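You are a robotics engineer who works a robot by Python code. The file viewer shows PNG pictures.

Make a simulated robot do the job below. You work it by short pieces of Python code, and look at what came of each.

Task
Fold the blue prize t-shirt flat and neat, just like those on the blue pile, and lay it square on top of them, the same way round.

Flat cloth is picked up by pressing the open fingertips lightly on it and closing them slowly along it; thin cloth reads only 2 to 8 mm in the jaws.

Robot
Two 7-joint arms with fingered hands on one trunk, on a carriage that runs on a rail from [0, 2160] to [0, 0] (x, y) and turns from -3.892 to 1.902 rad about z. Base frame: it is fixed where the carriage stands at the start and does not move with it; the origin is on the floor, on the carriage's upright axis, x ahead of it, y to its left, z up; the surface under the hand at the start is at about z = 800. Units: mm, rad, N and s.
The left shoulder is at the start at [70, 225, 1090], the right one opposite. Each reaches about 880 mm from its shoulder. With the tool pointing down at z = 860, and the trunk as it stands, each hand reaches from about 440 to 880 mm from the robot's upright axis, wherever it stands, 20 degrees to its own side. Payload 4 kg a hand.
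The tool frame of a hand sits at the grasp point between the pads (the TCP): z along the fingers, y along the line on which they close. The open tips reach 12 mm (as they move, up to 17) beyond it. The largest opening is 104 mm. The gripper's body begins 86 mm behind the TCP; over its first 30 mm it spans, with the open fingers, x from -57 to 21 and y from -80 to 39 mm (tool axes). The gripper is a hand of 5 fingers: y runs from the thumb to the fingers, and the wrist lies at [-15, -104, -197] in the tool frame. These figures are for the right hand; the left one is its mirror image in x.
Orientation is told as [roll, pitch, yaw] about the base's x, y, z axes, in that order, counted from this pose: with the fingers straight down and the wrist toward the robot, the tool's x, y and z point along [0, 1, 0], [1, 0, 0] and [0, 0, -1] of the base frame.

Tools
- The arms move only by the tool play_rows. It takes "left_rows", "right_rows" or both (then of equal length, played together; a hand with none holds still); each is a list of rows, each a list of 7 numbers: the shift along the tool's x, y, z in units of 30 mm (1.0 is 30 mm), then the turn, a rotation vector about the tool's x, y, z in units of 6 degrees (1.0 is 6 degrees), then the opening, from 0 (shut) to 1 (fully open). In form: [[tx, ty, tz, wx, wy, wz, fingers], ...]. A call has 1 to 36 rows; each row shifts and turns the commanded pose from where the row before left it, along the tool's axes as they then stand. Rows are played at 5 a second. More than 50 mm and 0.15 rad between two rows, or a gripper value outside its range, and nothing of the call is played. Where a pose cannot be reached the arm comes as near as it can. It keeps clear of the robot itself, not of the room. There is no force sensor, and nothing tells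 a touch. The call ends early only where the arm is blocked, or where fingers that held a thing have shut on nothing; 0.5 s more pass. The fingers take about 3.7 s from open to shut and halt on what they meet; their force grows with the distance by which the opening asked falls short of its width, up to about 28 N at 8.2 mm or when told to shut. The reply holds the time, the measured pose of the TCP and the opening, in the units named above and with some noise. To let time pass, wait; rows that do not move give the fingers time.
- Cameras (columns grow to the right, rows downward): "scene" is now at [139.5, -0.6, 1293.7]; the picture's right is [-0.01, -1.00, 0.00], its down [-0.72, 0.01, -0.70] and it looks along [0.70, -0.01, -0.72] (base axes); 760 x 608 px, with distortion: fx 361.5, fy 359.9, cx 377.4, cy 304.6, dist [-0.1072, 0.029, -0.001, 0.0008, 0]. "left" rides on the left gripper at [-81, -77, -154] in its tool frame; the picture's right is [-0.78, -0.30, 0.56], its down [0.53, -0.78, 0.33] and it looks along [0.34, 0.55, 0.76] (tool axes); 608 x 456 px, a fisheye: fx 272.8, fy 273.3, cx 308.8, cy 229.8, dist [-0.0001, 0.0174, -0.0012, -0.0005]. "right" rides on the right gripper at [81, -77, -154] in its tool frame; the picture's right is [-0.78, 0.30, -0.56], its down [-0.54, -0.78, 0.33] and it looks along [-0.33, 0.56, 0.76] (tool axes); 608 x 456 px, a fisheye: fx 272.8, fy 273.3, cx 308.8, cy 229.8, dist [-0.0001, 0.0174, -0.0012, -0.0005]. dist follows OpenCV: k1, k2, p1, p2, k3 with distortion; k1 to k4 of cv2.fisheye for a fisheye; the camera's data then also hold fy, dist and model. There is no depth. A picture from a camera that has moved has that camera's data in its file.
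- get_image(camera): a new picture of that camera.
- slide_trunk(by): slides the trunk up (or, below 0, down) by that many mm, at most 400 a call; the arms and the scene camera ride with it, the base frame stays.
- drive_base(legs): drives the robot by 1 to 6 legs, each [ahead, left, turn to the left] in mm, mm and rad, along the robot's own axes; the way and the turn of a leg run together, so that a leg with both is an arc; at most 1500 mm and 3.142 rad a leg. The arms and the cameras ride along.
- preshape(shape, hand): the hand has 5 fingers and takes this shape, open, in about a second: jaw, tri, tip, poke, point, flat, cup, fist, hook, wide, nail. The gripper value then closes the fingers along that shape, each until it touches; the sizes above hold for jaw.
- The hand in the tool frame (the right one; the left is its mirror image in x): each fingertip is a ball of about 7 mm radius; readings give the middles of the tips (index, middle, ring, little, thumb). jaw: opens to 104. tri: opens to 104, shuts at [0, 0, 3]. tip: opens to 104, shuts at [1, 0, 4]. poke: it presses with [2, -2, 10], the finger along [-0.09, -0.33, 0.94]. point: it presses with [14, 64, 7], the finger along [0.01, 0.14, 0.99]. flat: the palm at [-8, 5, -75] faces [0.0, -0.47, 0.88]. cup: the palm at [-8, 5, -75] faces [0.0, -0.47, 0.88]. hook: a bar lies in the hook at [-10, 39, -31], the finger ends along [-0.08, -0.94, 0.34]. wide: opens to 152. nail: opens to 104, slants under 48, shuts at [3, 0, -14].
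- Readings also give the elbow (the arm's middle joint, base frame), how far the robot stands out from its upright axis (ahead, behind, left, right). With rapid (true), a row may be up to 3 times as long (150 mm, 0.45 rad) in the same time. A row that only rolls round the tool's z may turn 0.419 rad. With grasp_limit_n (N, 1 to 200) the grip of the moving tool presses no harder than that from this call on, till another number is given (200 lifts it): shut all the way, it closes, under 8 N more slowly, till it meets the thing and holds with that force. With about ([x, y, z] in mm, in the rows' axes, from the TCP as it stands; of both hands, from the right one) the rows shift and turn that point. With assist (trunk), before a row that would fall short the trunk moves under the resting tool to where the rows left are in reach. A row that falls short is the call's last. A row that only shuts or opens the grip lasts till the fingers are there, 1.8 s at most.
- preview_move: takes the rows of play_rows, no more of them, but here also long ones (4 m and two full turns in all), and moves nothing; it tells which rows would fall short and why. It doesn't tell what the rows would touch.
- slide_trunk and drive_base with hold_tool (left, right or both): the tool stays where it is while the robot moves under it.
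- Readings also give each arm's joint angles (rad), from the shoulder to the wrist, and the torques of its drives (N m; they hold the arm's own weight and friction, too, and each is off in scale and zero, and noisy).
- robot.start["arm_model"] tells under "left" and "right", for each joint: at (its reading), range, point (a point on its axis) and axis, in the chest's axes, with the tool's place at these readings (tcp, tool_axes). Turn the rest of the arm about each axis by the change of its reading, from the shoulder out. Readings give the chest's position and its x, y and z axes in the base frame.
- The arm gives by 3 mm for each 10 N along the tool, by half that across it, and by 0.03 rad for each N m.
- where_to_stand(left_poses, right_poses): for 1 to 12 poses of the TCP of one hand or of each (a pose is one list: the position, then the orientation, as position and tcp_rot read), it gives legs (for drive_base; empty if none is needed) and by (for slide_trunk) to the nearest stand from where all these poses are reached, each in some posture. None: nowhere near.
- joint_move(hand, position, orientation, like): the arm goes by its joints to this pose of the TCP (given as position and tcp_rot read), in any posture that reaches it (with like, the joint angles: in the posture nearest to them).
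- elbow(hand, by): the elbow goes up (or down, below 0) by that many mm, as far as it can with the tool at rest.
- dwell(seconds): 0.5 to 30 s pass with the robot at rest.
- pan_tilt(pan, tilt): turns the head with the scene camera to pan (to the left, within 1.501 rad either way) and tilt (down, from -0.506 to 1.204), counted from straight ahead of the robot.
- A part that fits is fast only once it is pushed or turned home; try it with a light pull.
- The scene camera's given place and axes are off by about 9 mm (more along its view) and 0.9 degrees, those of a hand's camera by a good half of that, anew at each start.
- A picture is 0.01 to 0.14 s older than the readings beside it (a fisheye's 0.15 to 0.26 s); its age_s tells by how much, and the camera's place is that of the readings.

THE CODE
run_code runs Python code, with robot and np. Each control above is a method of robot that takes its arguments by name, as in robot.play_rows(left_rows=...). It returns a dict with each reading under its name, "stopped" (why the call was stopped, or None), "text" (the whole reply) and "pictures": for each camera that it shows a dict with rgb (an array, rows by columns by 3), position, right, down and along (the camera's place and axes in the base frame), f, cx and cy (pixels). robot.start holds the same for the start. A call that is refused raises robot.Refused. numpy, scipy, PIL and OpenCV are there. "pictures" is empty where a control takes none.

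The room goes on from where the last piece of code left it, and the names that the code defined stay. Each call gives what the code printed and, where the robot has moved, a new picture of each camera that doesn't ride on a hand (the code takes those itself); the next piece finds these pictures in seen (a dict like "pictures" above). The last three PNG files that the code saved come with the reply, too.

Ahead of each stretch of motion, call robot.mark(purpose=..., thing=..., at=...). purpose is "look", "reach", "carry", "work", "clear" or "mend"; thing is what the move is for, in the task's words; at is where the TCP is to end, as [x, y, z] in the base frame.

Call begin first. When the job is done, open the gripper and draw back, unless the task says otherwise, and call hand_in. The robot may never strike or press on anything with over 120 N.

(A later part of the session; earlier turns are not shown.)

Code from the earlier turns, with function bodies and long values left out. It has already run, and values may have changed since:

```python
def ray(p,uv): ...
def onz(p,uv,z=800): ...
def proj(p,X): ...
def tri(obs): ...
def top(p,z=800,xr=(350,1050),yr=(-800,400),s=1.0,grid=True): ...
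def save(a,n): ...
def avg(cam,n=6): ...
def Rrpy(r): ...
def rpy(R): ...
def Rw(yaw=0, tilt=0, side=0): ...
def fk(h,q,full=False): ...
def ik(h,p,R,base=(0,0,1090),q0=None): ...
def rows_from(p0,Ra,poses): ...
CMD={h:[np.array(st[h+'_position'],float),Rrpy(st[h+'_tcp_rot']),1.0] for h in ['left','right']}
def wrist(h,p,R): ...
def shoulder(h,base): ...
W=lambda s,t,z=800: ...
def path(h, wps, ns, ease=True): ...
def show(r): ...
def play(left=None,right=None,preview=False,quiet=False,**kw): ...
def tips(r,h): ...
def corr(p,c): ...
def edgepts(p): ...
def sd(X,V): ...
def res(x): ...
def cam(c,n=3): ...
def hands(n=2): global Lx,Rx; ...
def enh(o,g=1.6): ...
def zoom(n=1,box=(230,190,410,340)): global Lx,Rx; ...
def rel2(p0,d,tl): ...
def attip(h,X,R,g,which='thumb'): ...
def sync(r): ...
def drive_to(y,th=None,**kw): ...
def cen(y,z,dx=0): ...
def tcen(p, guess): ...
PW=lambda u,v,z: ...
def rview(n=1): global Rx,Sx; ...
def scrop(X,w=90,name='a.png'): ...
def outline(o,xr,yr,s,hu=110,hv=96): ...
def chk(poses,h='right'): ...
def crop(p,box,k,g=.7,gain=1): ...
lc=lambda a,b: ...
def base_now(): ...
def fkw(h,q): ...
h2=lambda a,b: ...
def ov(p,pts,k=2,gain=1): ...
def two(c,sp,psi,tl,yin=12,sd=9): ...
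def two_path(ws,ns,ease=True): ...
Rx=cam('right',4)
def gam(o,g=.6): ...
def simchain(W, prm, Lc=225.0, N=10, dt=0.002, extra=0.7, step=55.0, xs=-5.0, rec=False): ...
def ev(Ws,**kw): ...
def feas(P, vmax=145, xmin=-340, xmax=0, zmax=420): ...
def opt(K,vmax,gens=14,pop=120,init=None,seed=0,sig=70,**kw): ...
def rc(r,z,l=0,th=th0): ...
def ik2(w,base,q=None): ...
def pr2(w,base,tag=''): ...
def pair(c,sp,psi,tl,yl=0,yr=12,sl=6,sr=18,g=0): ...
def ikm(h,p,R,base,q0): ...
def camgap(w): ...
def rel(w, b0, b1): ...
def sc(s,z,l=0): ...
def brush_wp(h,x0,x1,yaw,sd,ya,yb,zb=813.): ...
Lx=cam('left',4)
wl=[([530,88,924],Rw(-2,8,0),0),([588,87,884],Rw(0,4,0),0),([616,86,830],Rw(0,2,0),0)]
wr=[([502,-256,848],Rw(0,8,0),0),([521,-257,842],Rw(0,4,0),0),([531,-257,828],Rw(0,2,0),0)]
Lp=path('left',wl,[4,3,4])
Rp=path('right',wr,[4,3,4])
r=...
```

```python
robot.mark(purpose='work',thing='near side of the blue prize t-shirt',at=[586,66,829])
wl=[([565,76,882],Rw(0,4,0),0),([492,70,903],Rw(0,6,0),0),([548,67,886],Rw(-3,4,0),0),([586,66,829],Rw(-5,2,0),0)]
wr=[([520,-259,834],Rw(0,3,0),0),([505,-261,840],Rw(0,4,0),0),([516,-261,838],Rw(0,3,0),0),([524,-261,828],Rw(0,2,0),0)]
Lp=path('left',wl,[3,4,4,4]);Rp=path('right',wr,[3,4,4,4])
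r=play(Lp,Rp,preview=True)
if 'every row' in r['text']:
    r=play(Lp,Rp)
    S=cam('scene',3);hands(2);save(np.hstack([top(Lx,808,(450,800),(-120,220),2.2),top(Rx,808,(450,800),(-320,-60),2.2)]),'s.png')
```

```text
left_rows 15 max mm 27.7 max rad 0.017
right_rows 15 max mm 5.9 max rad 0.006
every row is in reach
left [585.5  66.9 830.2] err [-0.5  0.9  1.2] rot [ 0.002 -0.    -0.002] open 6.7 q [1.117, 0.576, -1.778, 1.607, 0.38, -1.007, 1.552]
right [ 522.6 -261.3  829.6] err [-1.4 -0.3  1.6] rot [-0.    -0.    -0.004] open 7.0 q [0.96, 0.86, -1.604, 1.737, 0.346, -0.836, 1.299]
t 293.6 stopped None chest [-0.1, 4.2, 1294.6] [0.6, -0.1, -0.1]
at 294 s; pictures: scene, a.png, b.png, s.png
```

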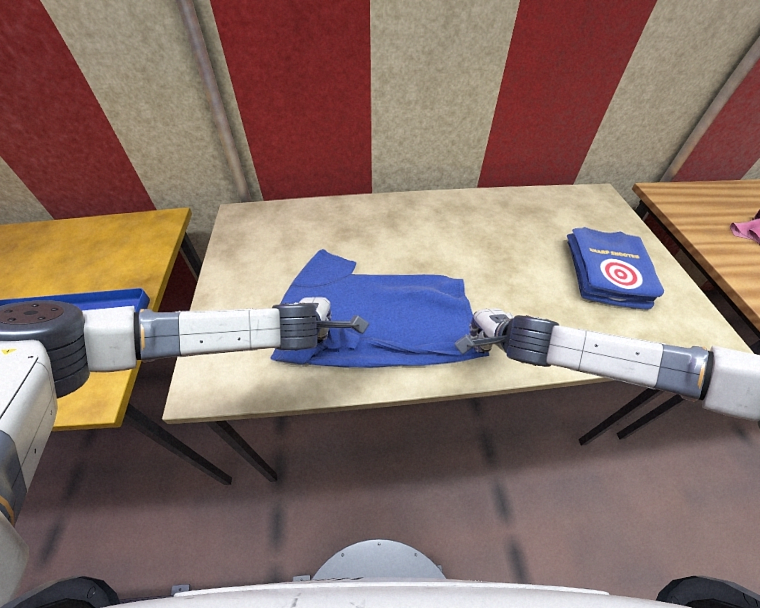

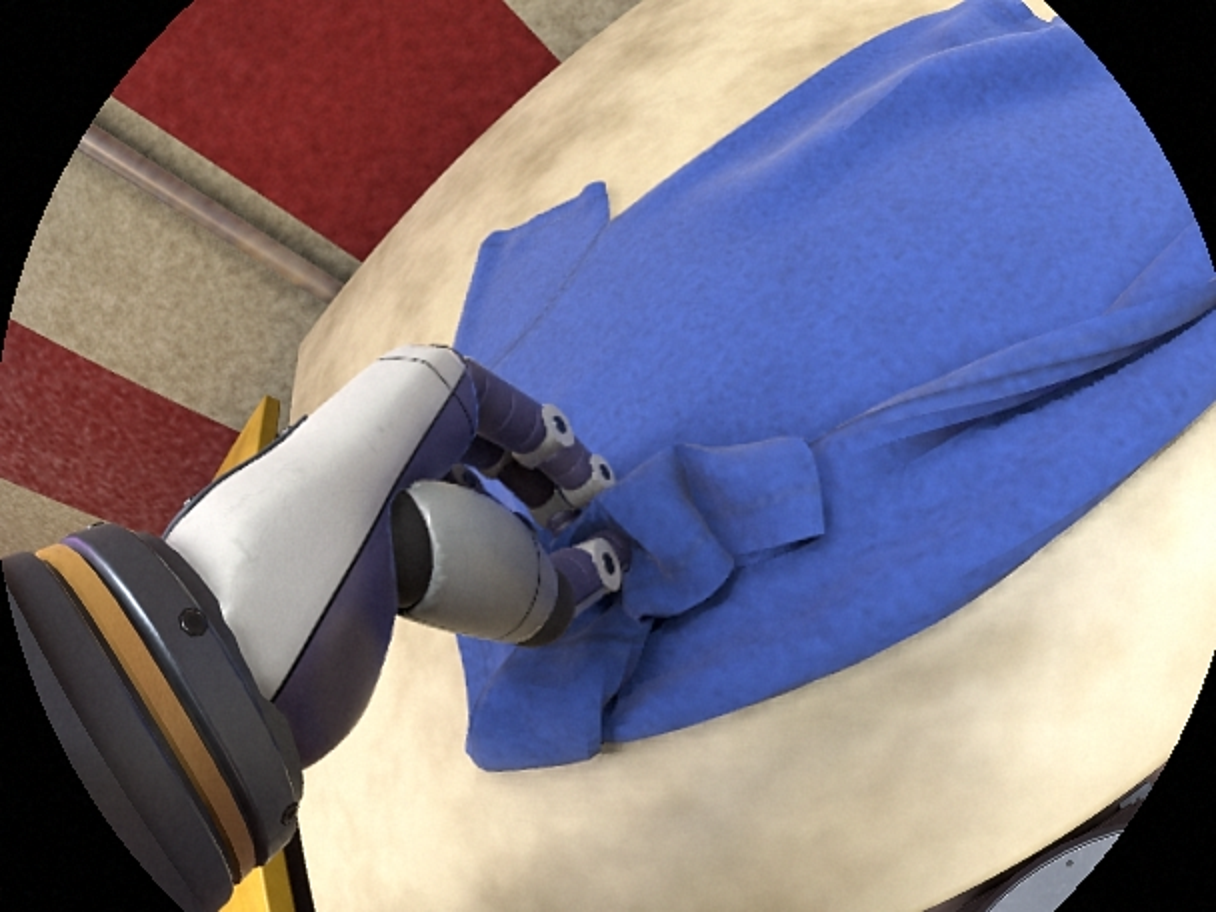

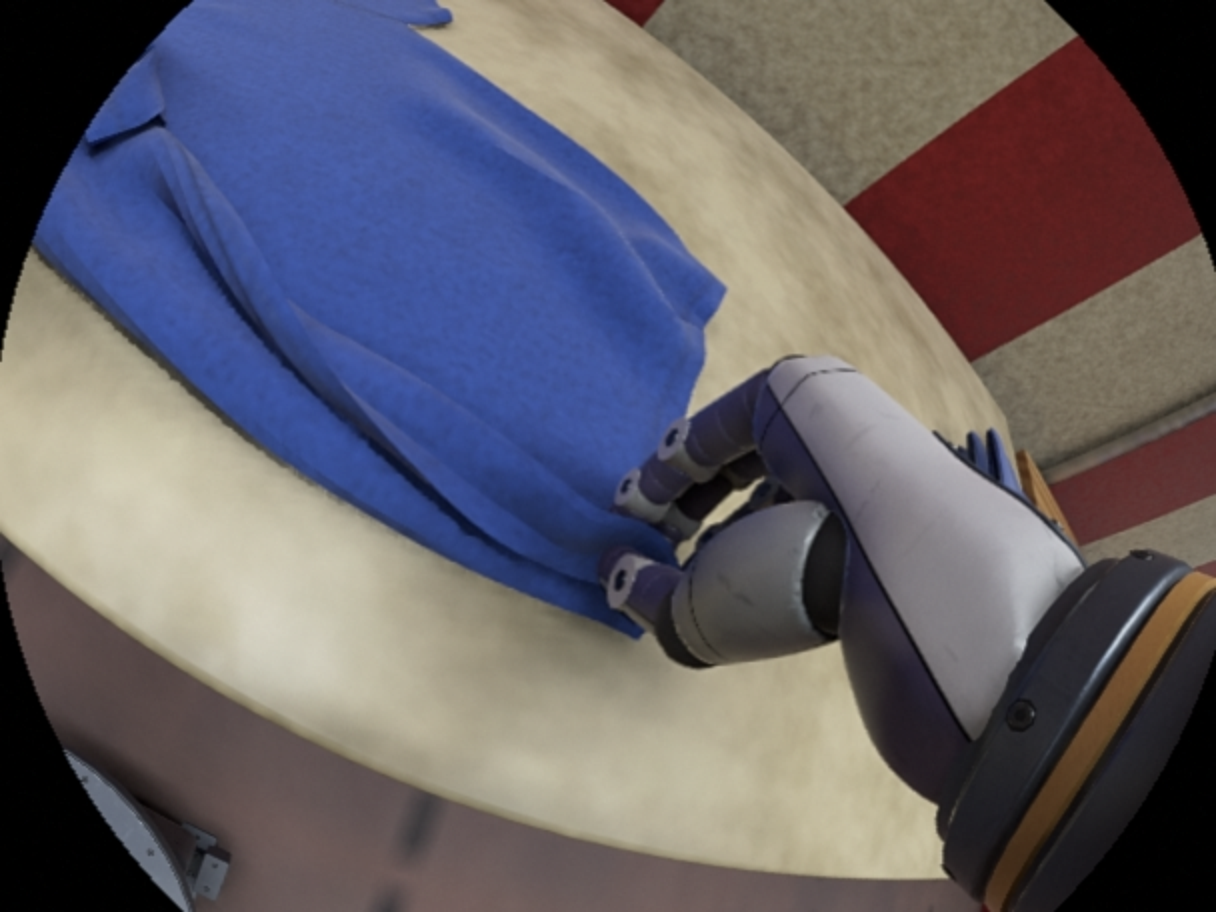

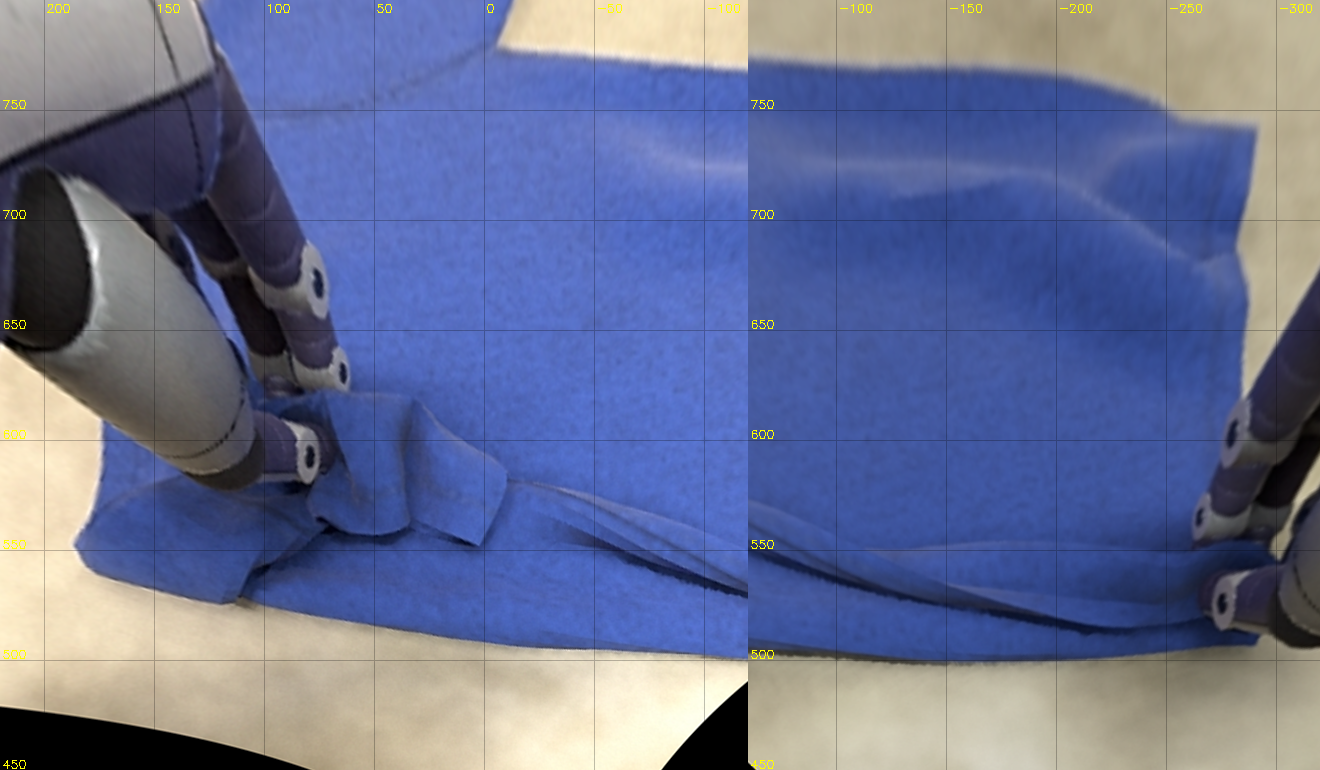

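```python
robot.mark(purpose='work',thing='near side of the blue prize t-shirt',at=[690,50,830])
def sweep(h,pts,yaw,tl=22,g=.28,which='thumb',sd=0): return [attip(h,X,Rw(yaw,tl,sd),g,which) for X in pts]
wl=[([590,74,829],Rw(-2,4,0),0),attip('left',[580,72,828],Rw(0,12,0),.22)]+sweep('left',[[550,55,834],[548,50,822],[600,48,818],[690,50,815],[698,55,835]],0)+[attip('left',[660,100,880],Rw(0,15,0),.3)]
wr=[([526,-259,829],Rw(0,4,0),0),attip('right',[516,-259,827],Rw(0,12,0),.22)]+sweep('right',[[500,-245,832],[503,-240,823],[540,-240,817],[603,-240,815],[610,-238,835]],0)+[attip('right',[580,-190,880],Rw(0,15,0),.3)]
Lp=path('left',wl,[2,4,3,2,4,7,2,4]);Rp=path('right',wr,[2,4,3,2,4,7,2,4])
r=play(Lp,Rp,preview=True)
if 'every row' in r['text']:
    r=play(Lp,Rp)
    S=cam('scene',3);hands(2);save(top(S,807,(400,920),(-380,300),1.8),'s.png')
```

```text
left_rows 28 max mm 19.9 max rad 0.061
right_rows 28 max mm 19.7 max rad 0.061
every row is in reach
left [681.4 100.8 891. ] err [-0.1  0.8  2.1] rot [ 0.003 -0.     0.001] open 30.7 q [1.199, 0.597, -1.754, 1.504, 0.244, -0.967, 1.628]
right [ 600.3 -190.3  890. ] err [-1.2 -0.3  1.1] rot [-0.005  0.005 -0.001] open 30.7 q [1.005, 0.675, -1.538, 1.686, 0.157, -0.942, 1.396]
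t 300.2 stopped None chest [-0.0, 3.9, 1294.3] [0.6, -0.1, -0.1]
at 300 s; pictures: scene, a.png, b.png, s.png
```

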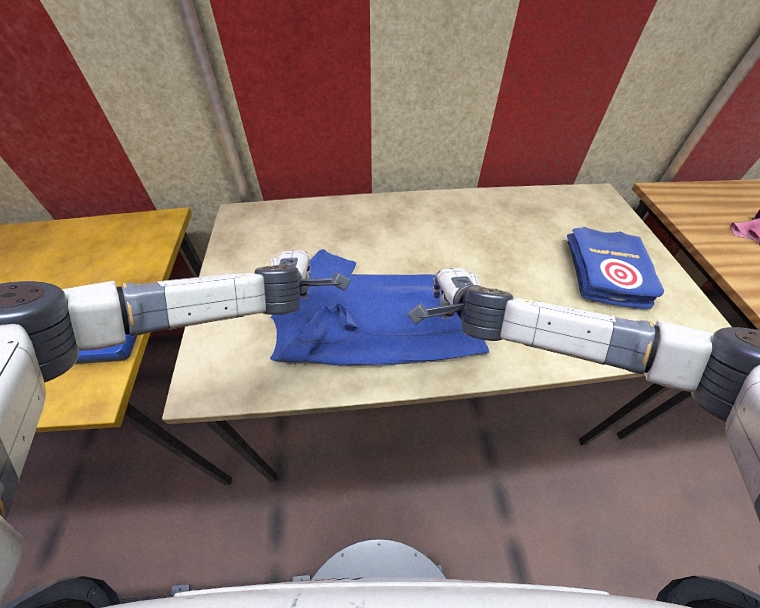

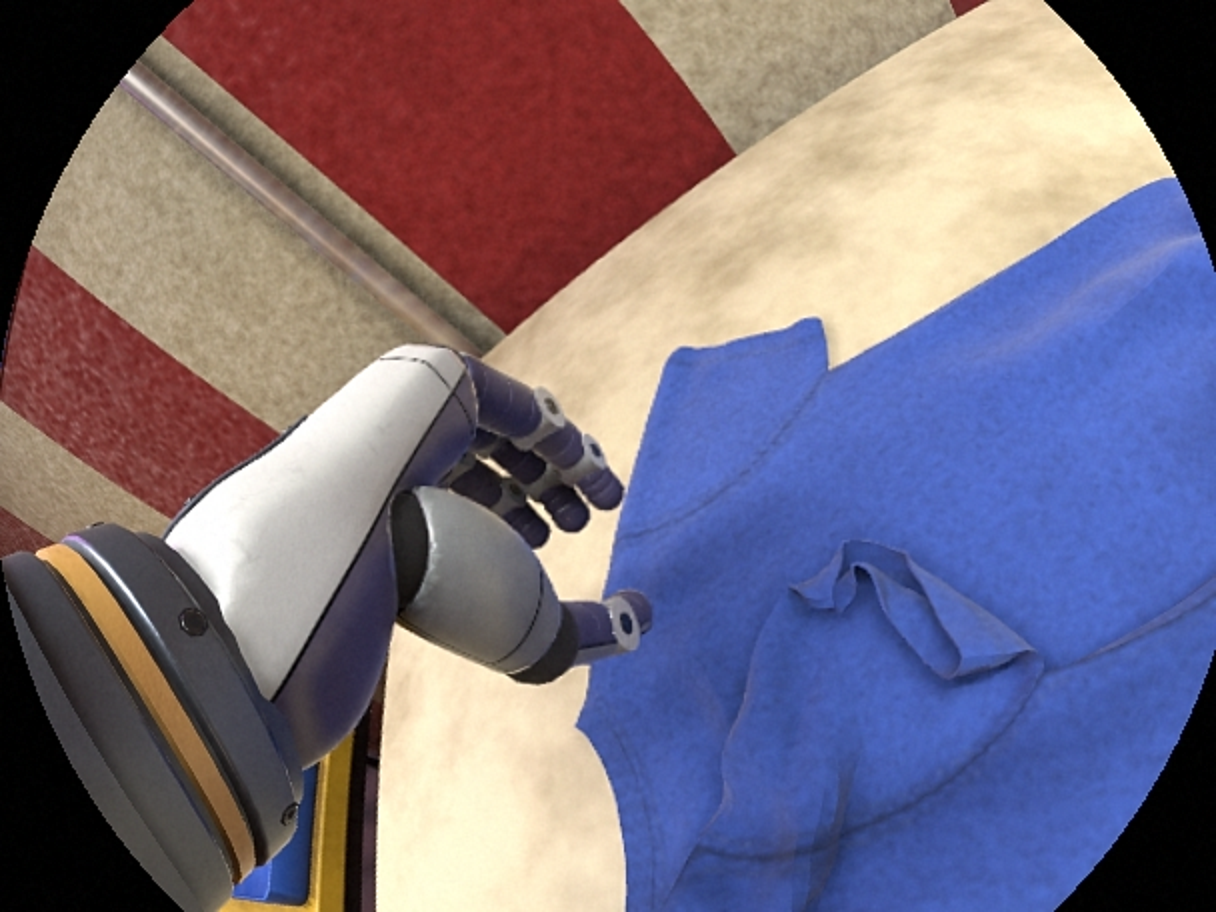

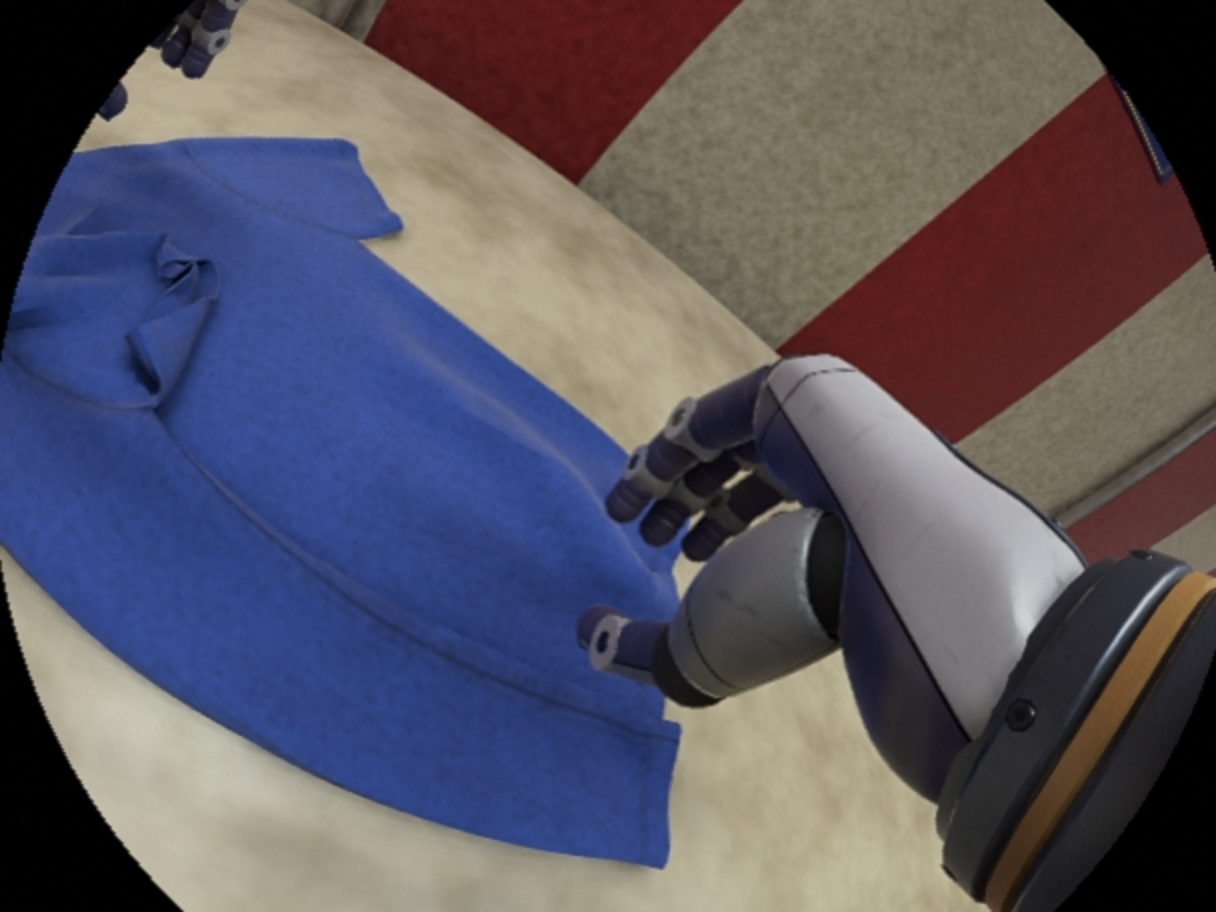

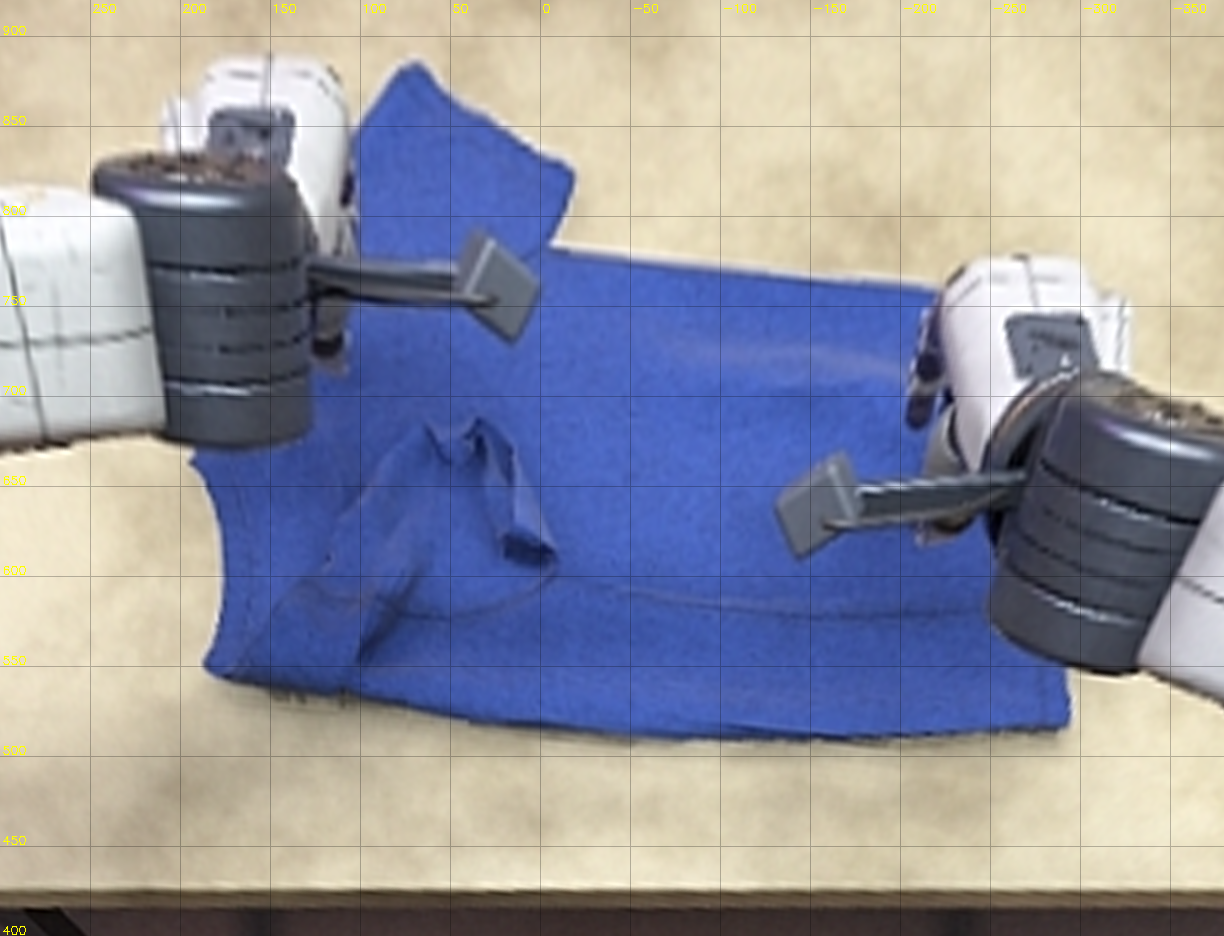

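```python
robot.mark(purpose='reach',thing='near shoulder of the blue prize t-shirt',at=[560,180,885])
Lp=path('left',[([560,185,890],Rw(0,10,-4),.3)],[7]);Rp=path('right',[([590,-25,885],Rw(0,20,5),.28)],[7])
r=play(Lp,Rp,preview=True)
if 'every row' in r['text']:
    r=play(Lp,Rp)
    hands(3);save(np.hstack([top(Lx,810,(470,740),(-40,220),2.6),top(Rx,810,(470,740),(-40,220),2.6)]),'s.png')
```

```text
left_rows 7 max mm 25.1 max rad 0.019
right_rows 7 max mm 28.0 max rad 0.021
every row is in reach
left [559.9 185.6 891.8] err [-0.1  0.6  1.8] rot [-0.    -0.001 -0.   ] open 30.7 q [1.143, 0.995, -1.789, 1.96, 0.164, -0.963, 1.703]
right [588.8 -25.2 886.1] err [-1.2 -0.2  1.1] rot [-0.003  0.005 -0.001] open 30.2 q [0.922, 0.332, -1.541, 1.6, -0.054, -1.117, 1.553]
t 302.0 stopped None chest [0.1, 4.0, 1293.9] [0.6, -0.1, -0.1]
at 302 s; pictures: scene, a.png, b.png, s.png
```

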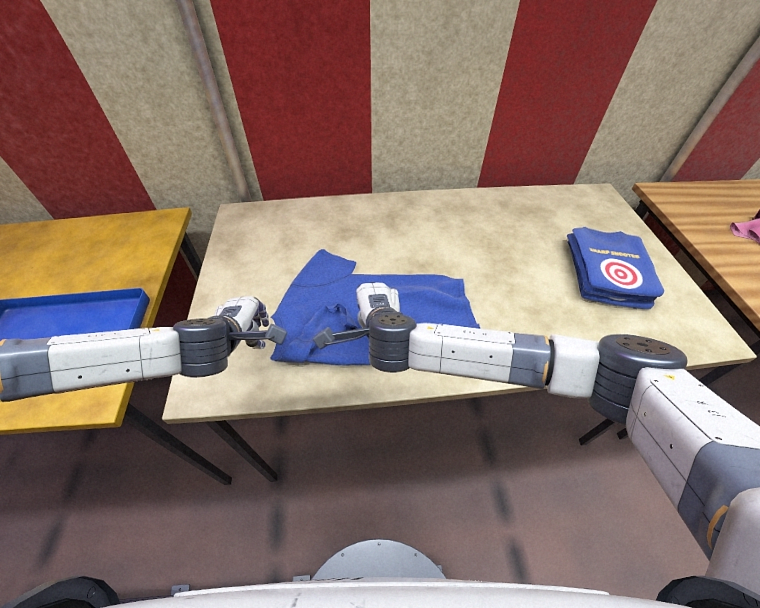

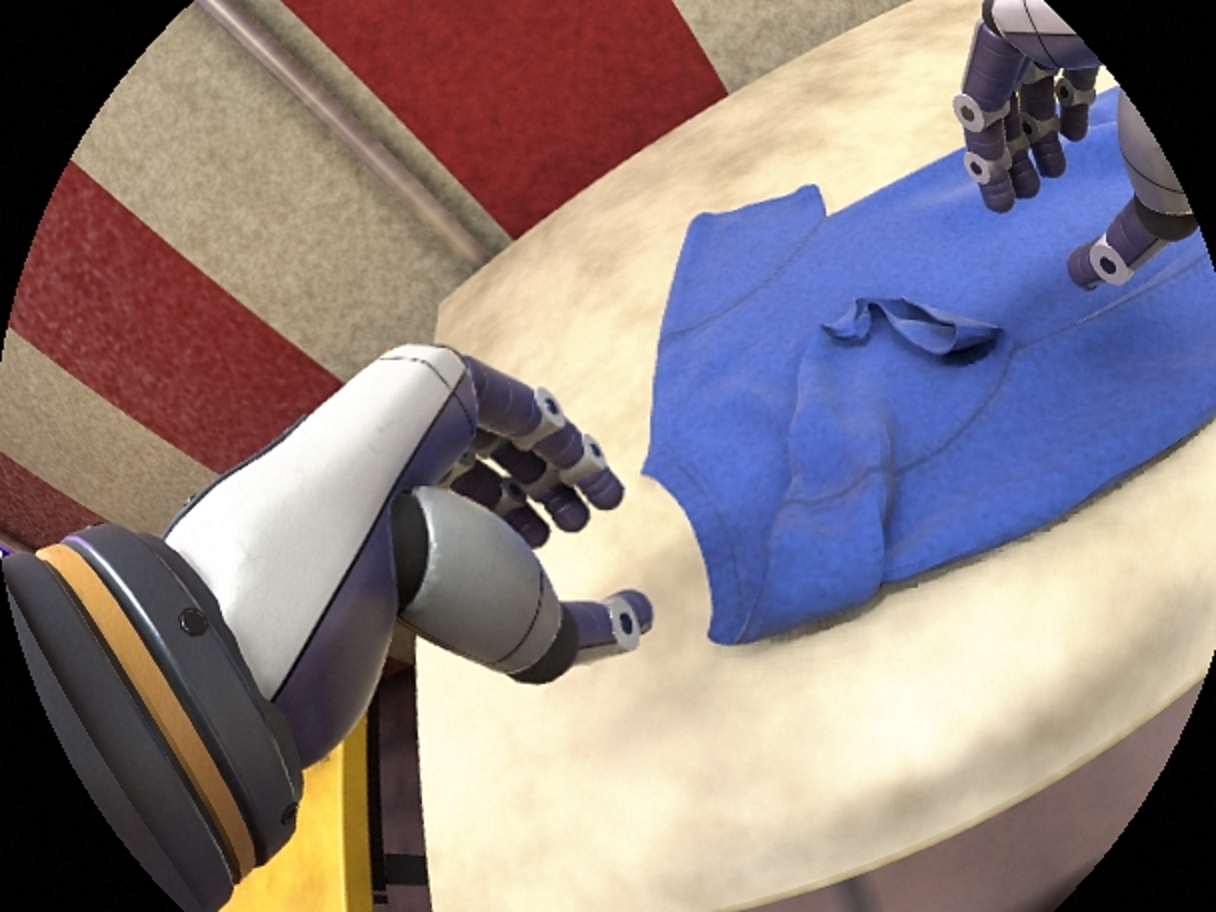

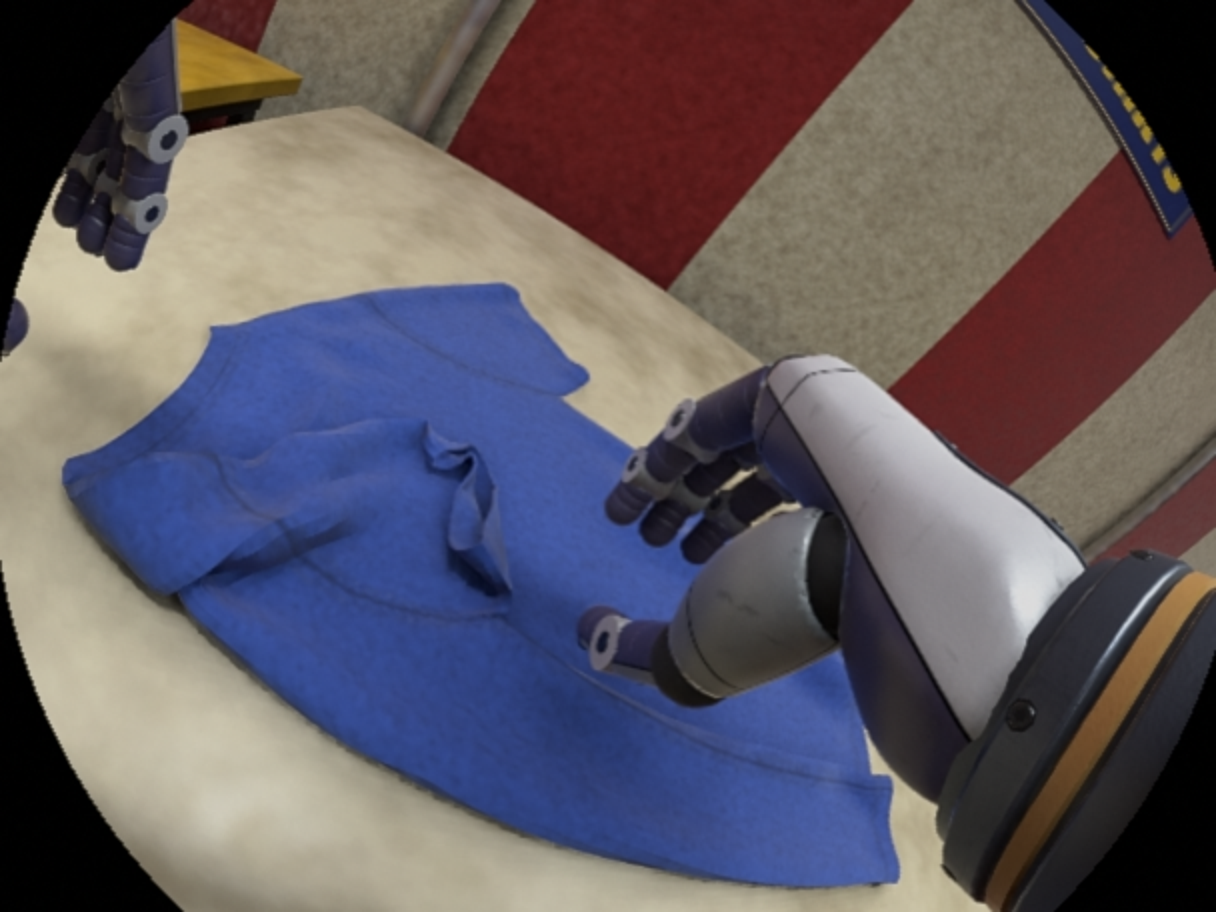

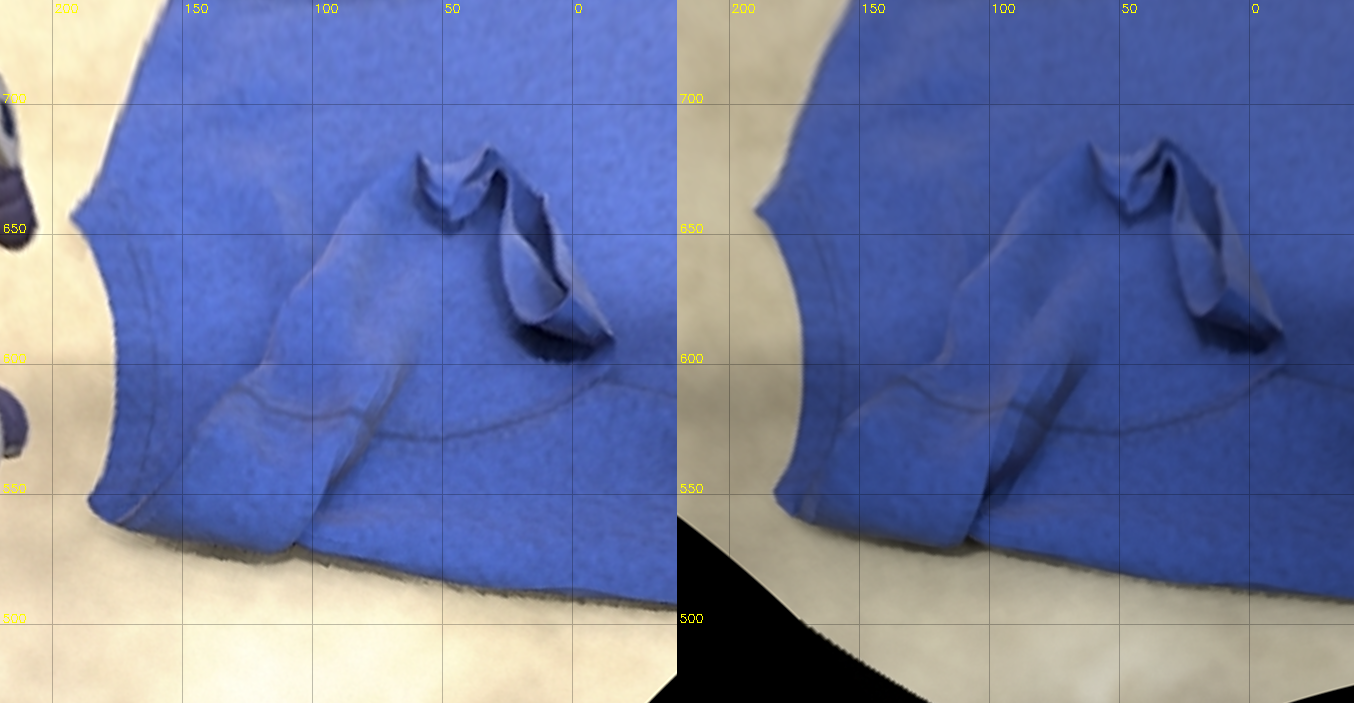

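```python
def T2(a,b): X,e=tri([(Lx,[(a[0]/2,a[1]/2)]),(Rx,[(b[0]/2,b[1]/2)])]);return X.round(1),round(e[0],1)
print('seam end',T2((788,498),(215,455)))
print('seam pleat',T2((880,468),(282,520)))
print('armpit',T2((1012,350),(508,612)))
print('cuff top',T2((822,327),(428,423)))
print('cuff low',T2((945,352),(455,550)))
print('neck near',T2((708,634),(64,465)),'far',T2((641,471),(211,327)))
print('pleat end',T2((882,588),(176,596)))
```

```text
seam end (array([582.1, 124.5, 827.3]), 1.2)
seam pleat (array([567.5,  83.9, 835.5]), 2.3)
armpit (array([601.2, -15.3, 804.6]), 2.9)
cuff top (array([677.3,  59.7, 813.4]), 2.0)
cuff low (array([613.2,  18.8, 815. ]), 0.9)
neck near (array([553. , 189.4, 798.9]), 0.0) far (array([667.1, 195.9, 800.4]), 0.8)
pleat end (array([530.9, 107.2, 809.9]), 1.9)
at 302 s; pictures: none, as the robot has not moved
```

```python
robot.mark(purpose='work',thing='near sleeve of the blue prize t-shirt',at=[690,-25,826])
wr=sweep('right',[[597,30,842],[604,27,819],[630,14,816],[678,-10,815],[686,-16,835]],-12,sd=7)+[attip('right',[680,-75,880],Rw(-5,15,4),.3)]
Rp=path('right',wr,[4,2,3,4,2,4]);Lp=path('left',[([575,205,892],Rw(0,14,-6),.28)],[5])+[([575,205,892],Rw(0,14,-6),.28)]*8
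CM=[CMD['left'][0],CMD['left'][1],CMD['left'][2]]
CMD['left']=[np.array([575,205,892.]),Rw(0,14,-6),.28]
wl=sweep('left',[[590,128,852],[585,122,821],[560,135,818.5],[534,148,818],[530,150,842]],0,sd=-4)+[attip('left',[560,175,885],Rw(0,15,-2),.3)]
L2=path('left',wl,[5,3,3,3,2,3]);CMD['left']=CM
Lp=Lp+L2;Rp=Rp+[Rp[-1]]*(len(Lp)-len(Rp))
print(len(Lp),min(camgap((a,b)) for a,b in zip(Lp,Rp)))
r=play(Lp,Rp,preview=True)
if 'every row' in r['text']:
    r=play(Lp,Rp)
    hands(3);save(np.hstack([top(Lx,810,(470,740),(-40,220),2.6),top(Rx,810,(470,740),(-40,220),2.6)]),'s.png')
```

```text
32 60.12977782058295
left_rows 32 max mm 23.0 max rad 0.046
right_rows 32 max mm 20.1 max rad 0.055
every row is in reach
left [582.  176.5 895.5] err [0.5 1.4 1.6] rot [-0.003 -0.    -0.004] open 30.7 q [1.098, 0.944, -1.74, 1.918, 0.068, -1.011, 1.714]
right [700.5 -77.3 889.9] err [-0.9 -0.2  1. ] rot [-0.    -0.003 -0.006] open 30.7 q [1.045, 0.236, -1.463, 1.176, 0.209, -0.904, 1.381]
t 308.8 stopped None chest [-0.1, 4.2, 1293.5] [0.6, -0.1, -0.1]
at 309 s; pictures: scene, a.png, b.png, s.png
```

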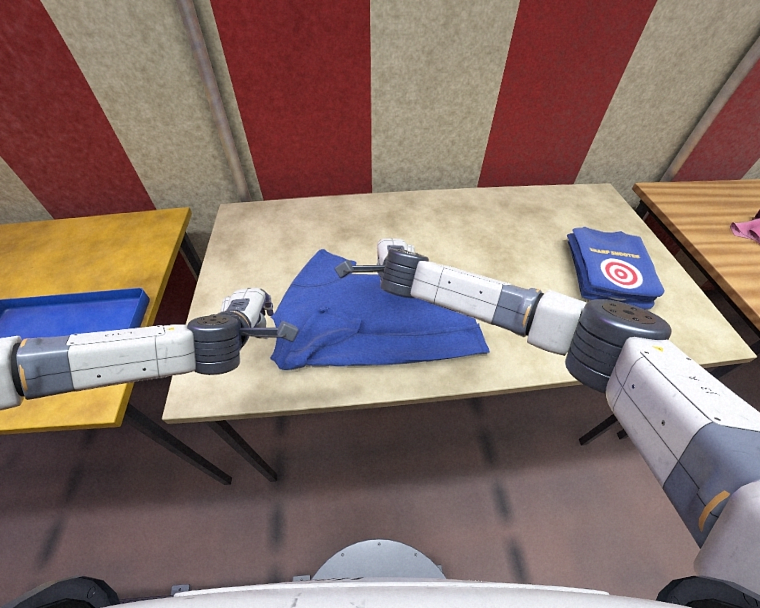

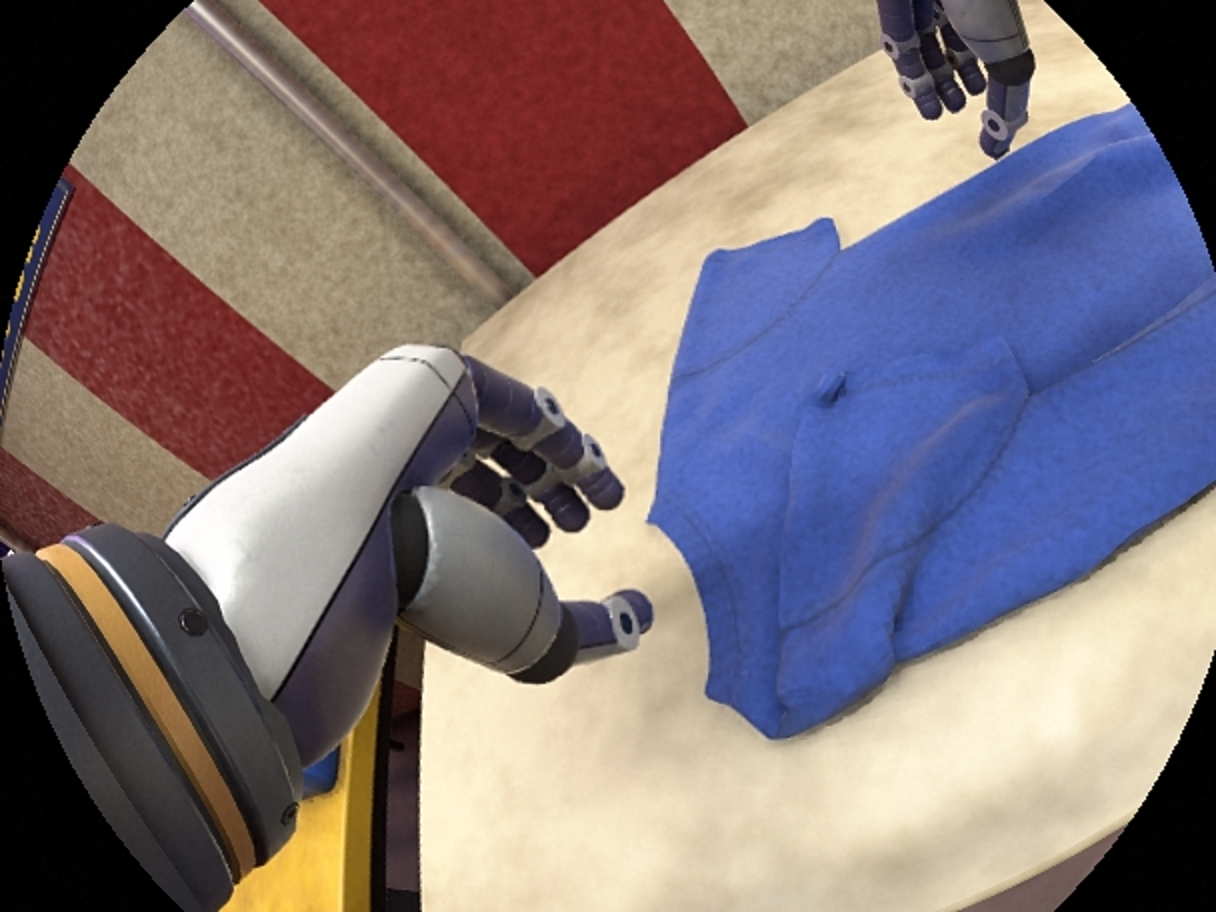

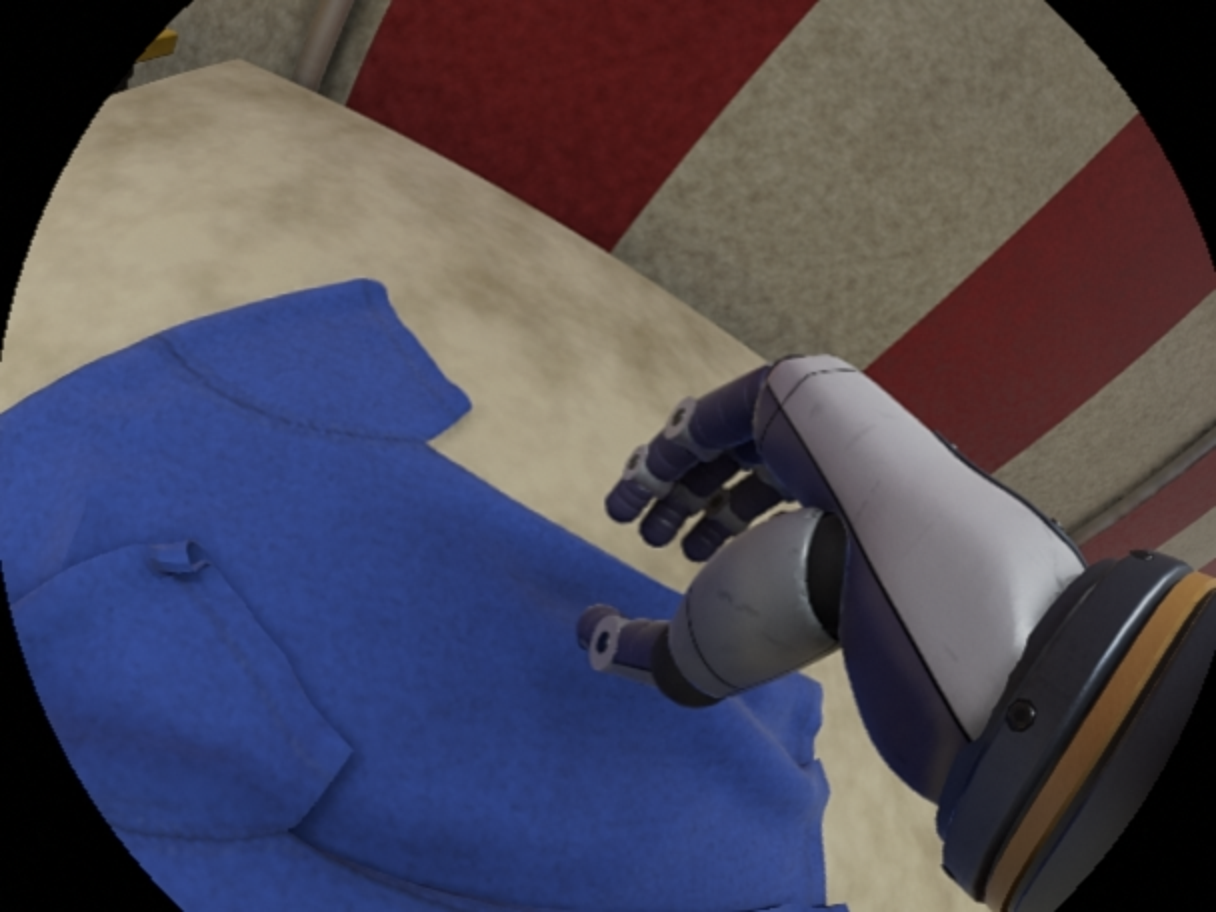

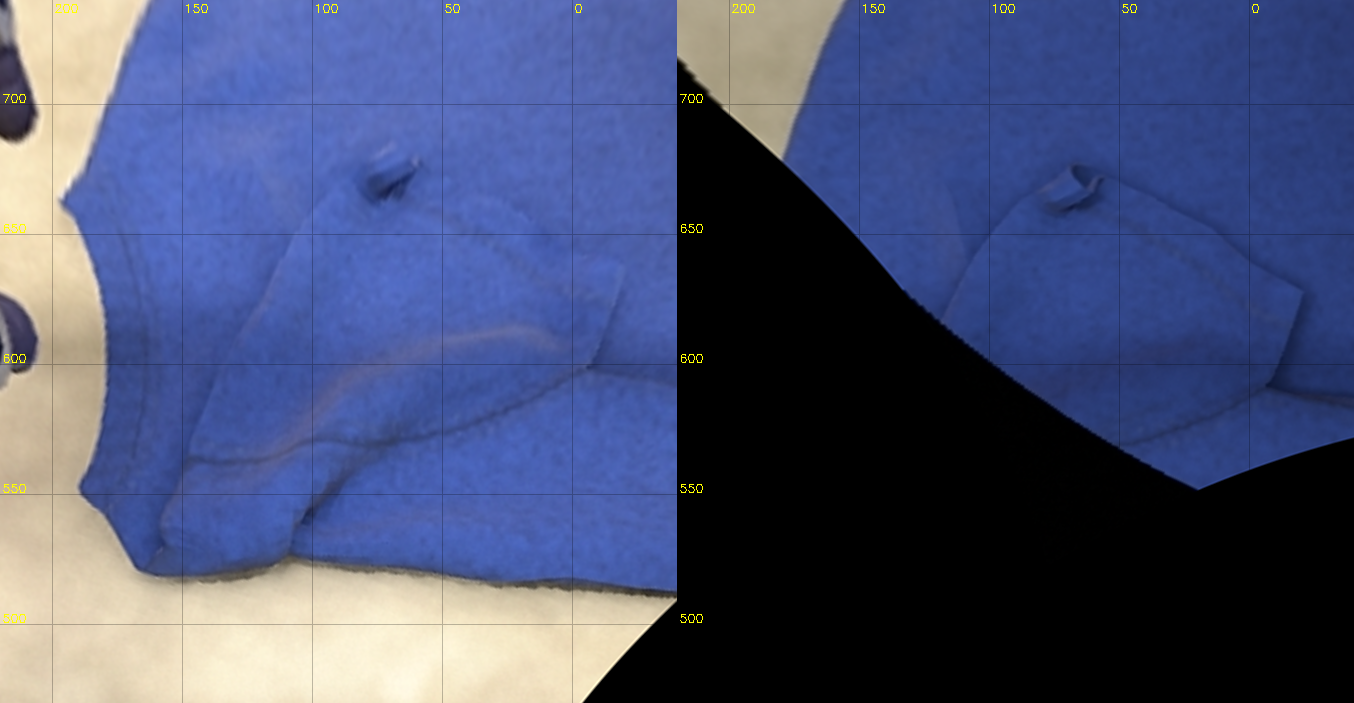

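```python
robot.mark(purpose='reach',thing='far sleeve and hem corner of the blue prize t-shirt',at=[843,70,872])
r=robot.slide_trunk(by=-225,hold_tool='both');sync(r)
r=drive_to(0,-0.33)
robot.pan_tilt(pan=0.2,tilt=0.85)
Lp=path('left',[([842,70,875],Rw(-25,2,0),.44)],[9]);Rp=path('right',[([700,-258,875],Rw(-3,-6,0),.44)],[9])
r=play(Lp,Rp,preview=True)
if 'every row' in r['text']:
    r=play(Lp,Rp)
    S=cam('scene',3);hands(3);save(np.hstack([top(Lx,805,(640,920),(-60,200),2.5),top(Rx,805,(540,820),(-330,-80),2.5)]),'s.png')
```

```text
left [581.7 176.  896.1] err [0. 0. 0.] rot [0. 0. 0.] open 30.7 q [1.55, 1.079, -1.581, 2.19, 0.674, -1.248, 1.377]
right [700.5 -77.7 890.5] err [0. 0. 0.] rot [0. 0. 0.] open 30.7 q [1.365, 0.323, -1.325, 1.464, 0.564, -1.253, 1.178]
t 312.6 stopped None chest [-0.1, 4.2, 1068.8] [0.6, -0.1, -0.1]
left [605.8  39.1 895.7] err [0. 0. 0.] rot [0. 0. 0.] open 30.7 q [1.55, 1.079, -1.581, 2.189, 0.672, -1.248, 1.377]
right [ 663.2 -234.9  889.9] err [0. 0. 0.] rot [0. 0. 0.] open 30.7 q [1.365, 0.321, -1.325, 1.464, 0.564, -1.251, 1.178]
t 314.0 stopped None chest [0.0, 4.9, 1069.0] [3.9, 6.8, -0.332]
left_rows 9 max mm 31.9 max rad 0.04
right_rows 9 max mm 6.1 max rad 0.061
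every row is in reach
left [841.5  69.4 875.3] err [-0.5 -0.6  0.3] rot [-0.002  0.001 -0.002] open 44.9 q [1.55, 0.667, -1.522, 0.904, 1.433, -0.915, 0.168]
right [ 699.5 -258.4  874.7] err [-0.5 -0.4 -0.3] rot [0.002 0.001 0.001] open 44.7 q [1.473, 0.093, -1.26, 0.789, 1.084, -1.213, 0.403]
t 317.5 stopped None chest [-0.2, 4.3, 1068.9] [3.9, 6.7, -0.334]
at 318 s; pictures: scene, a.png, b.png, s.png
```

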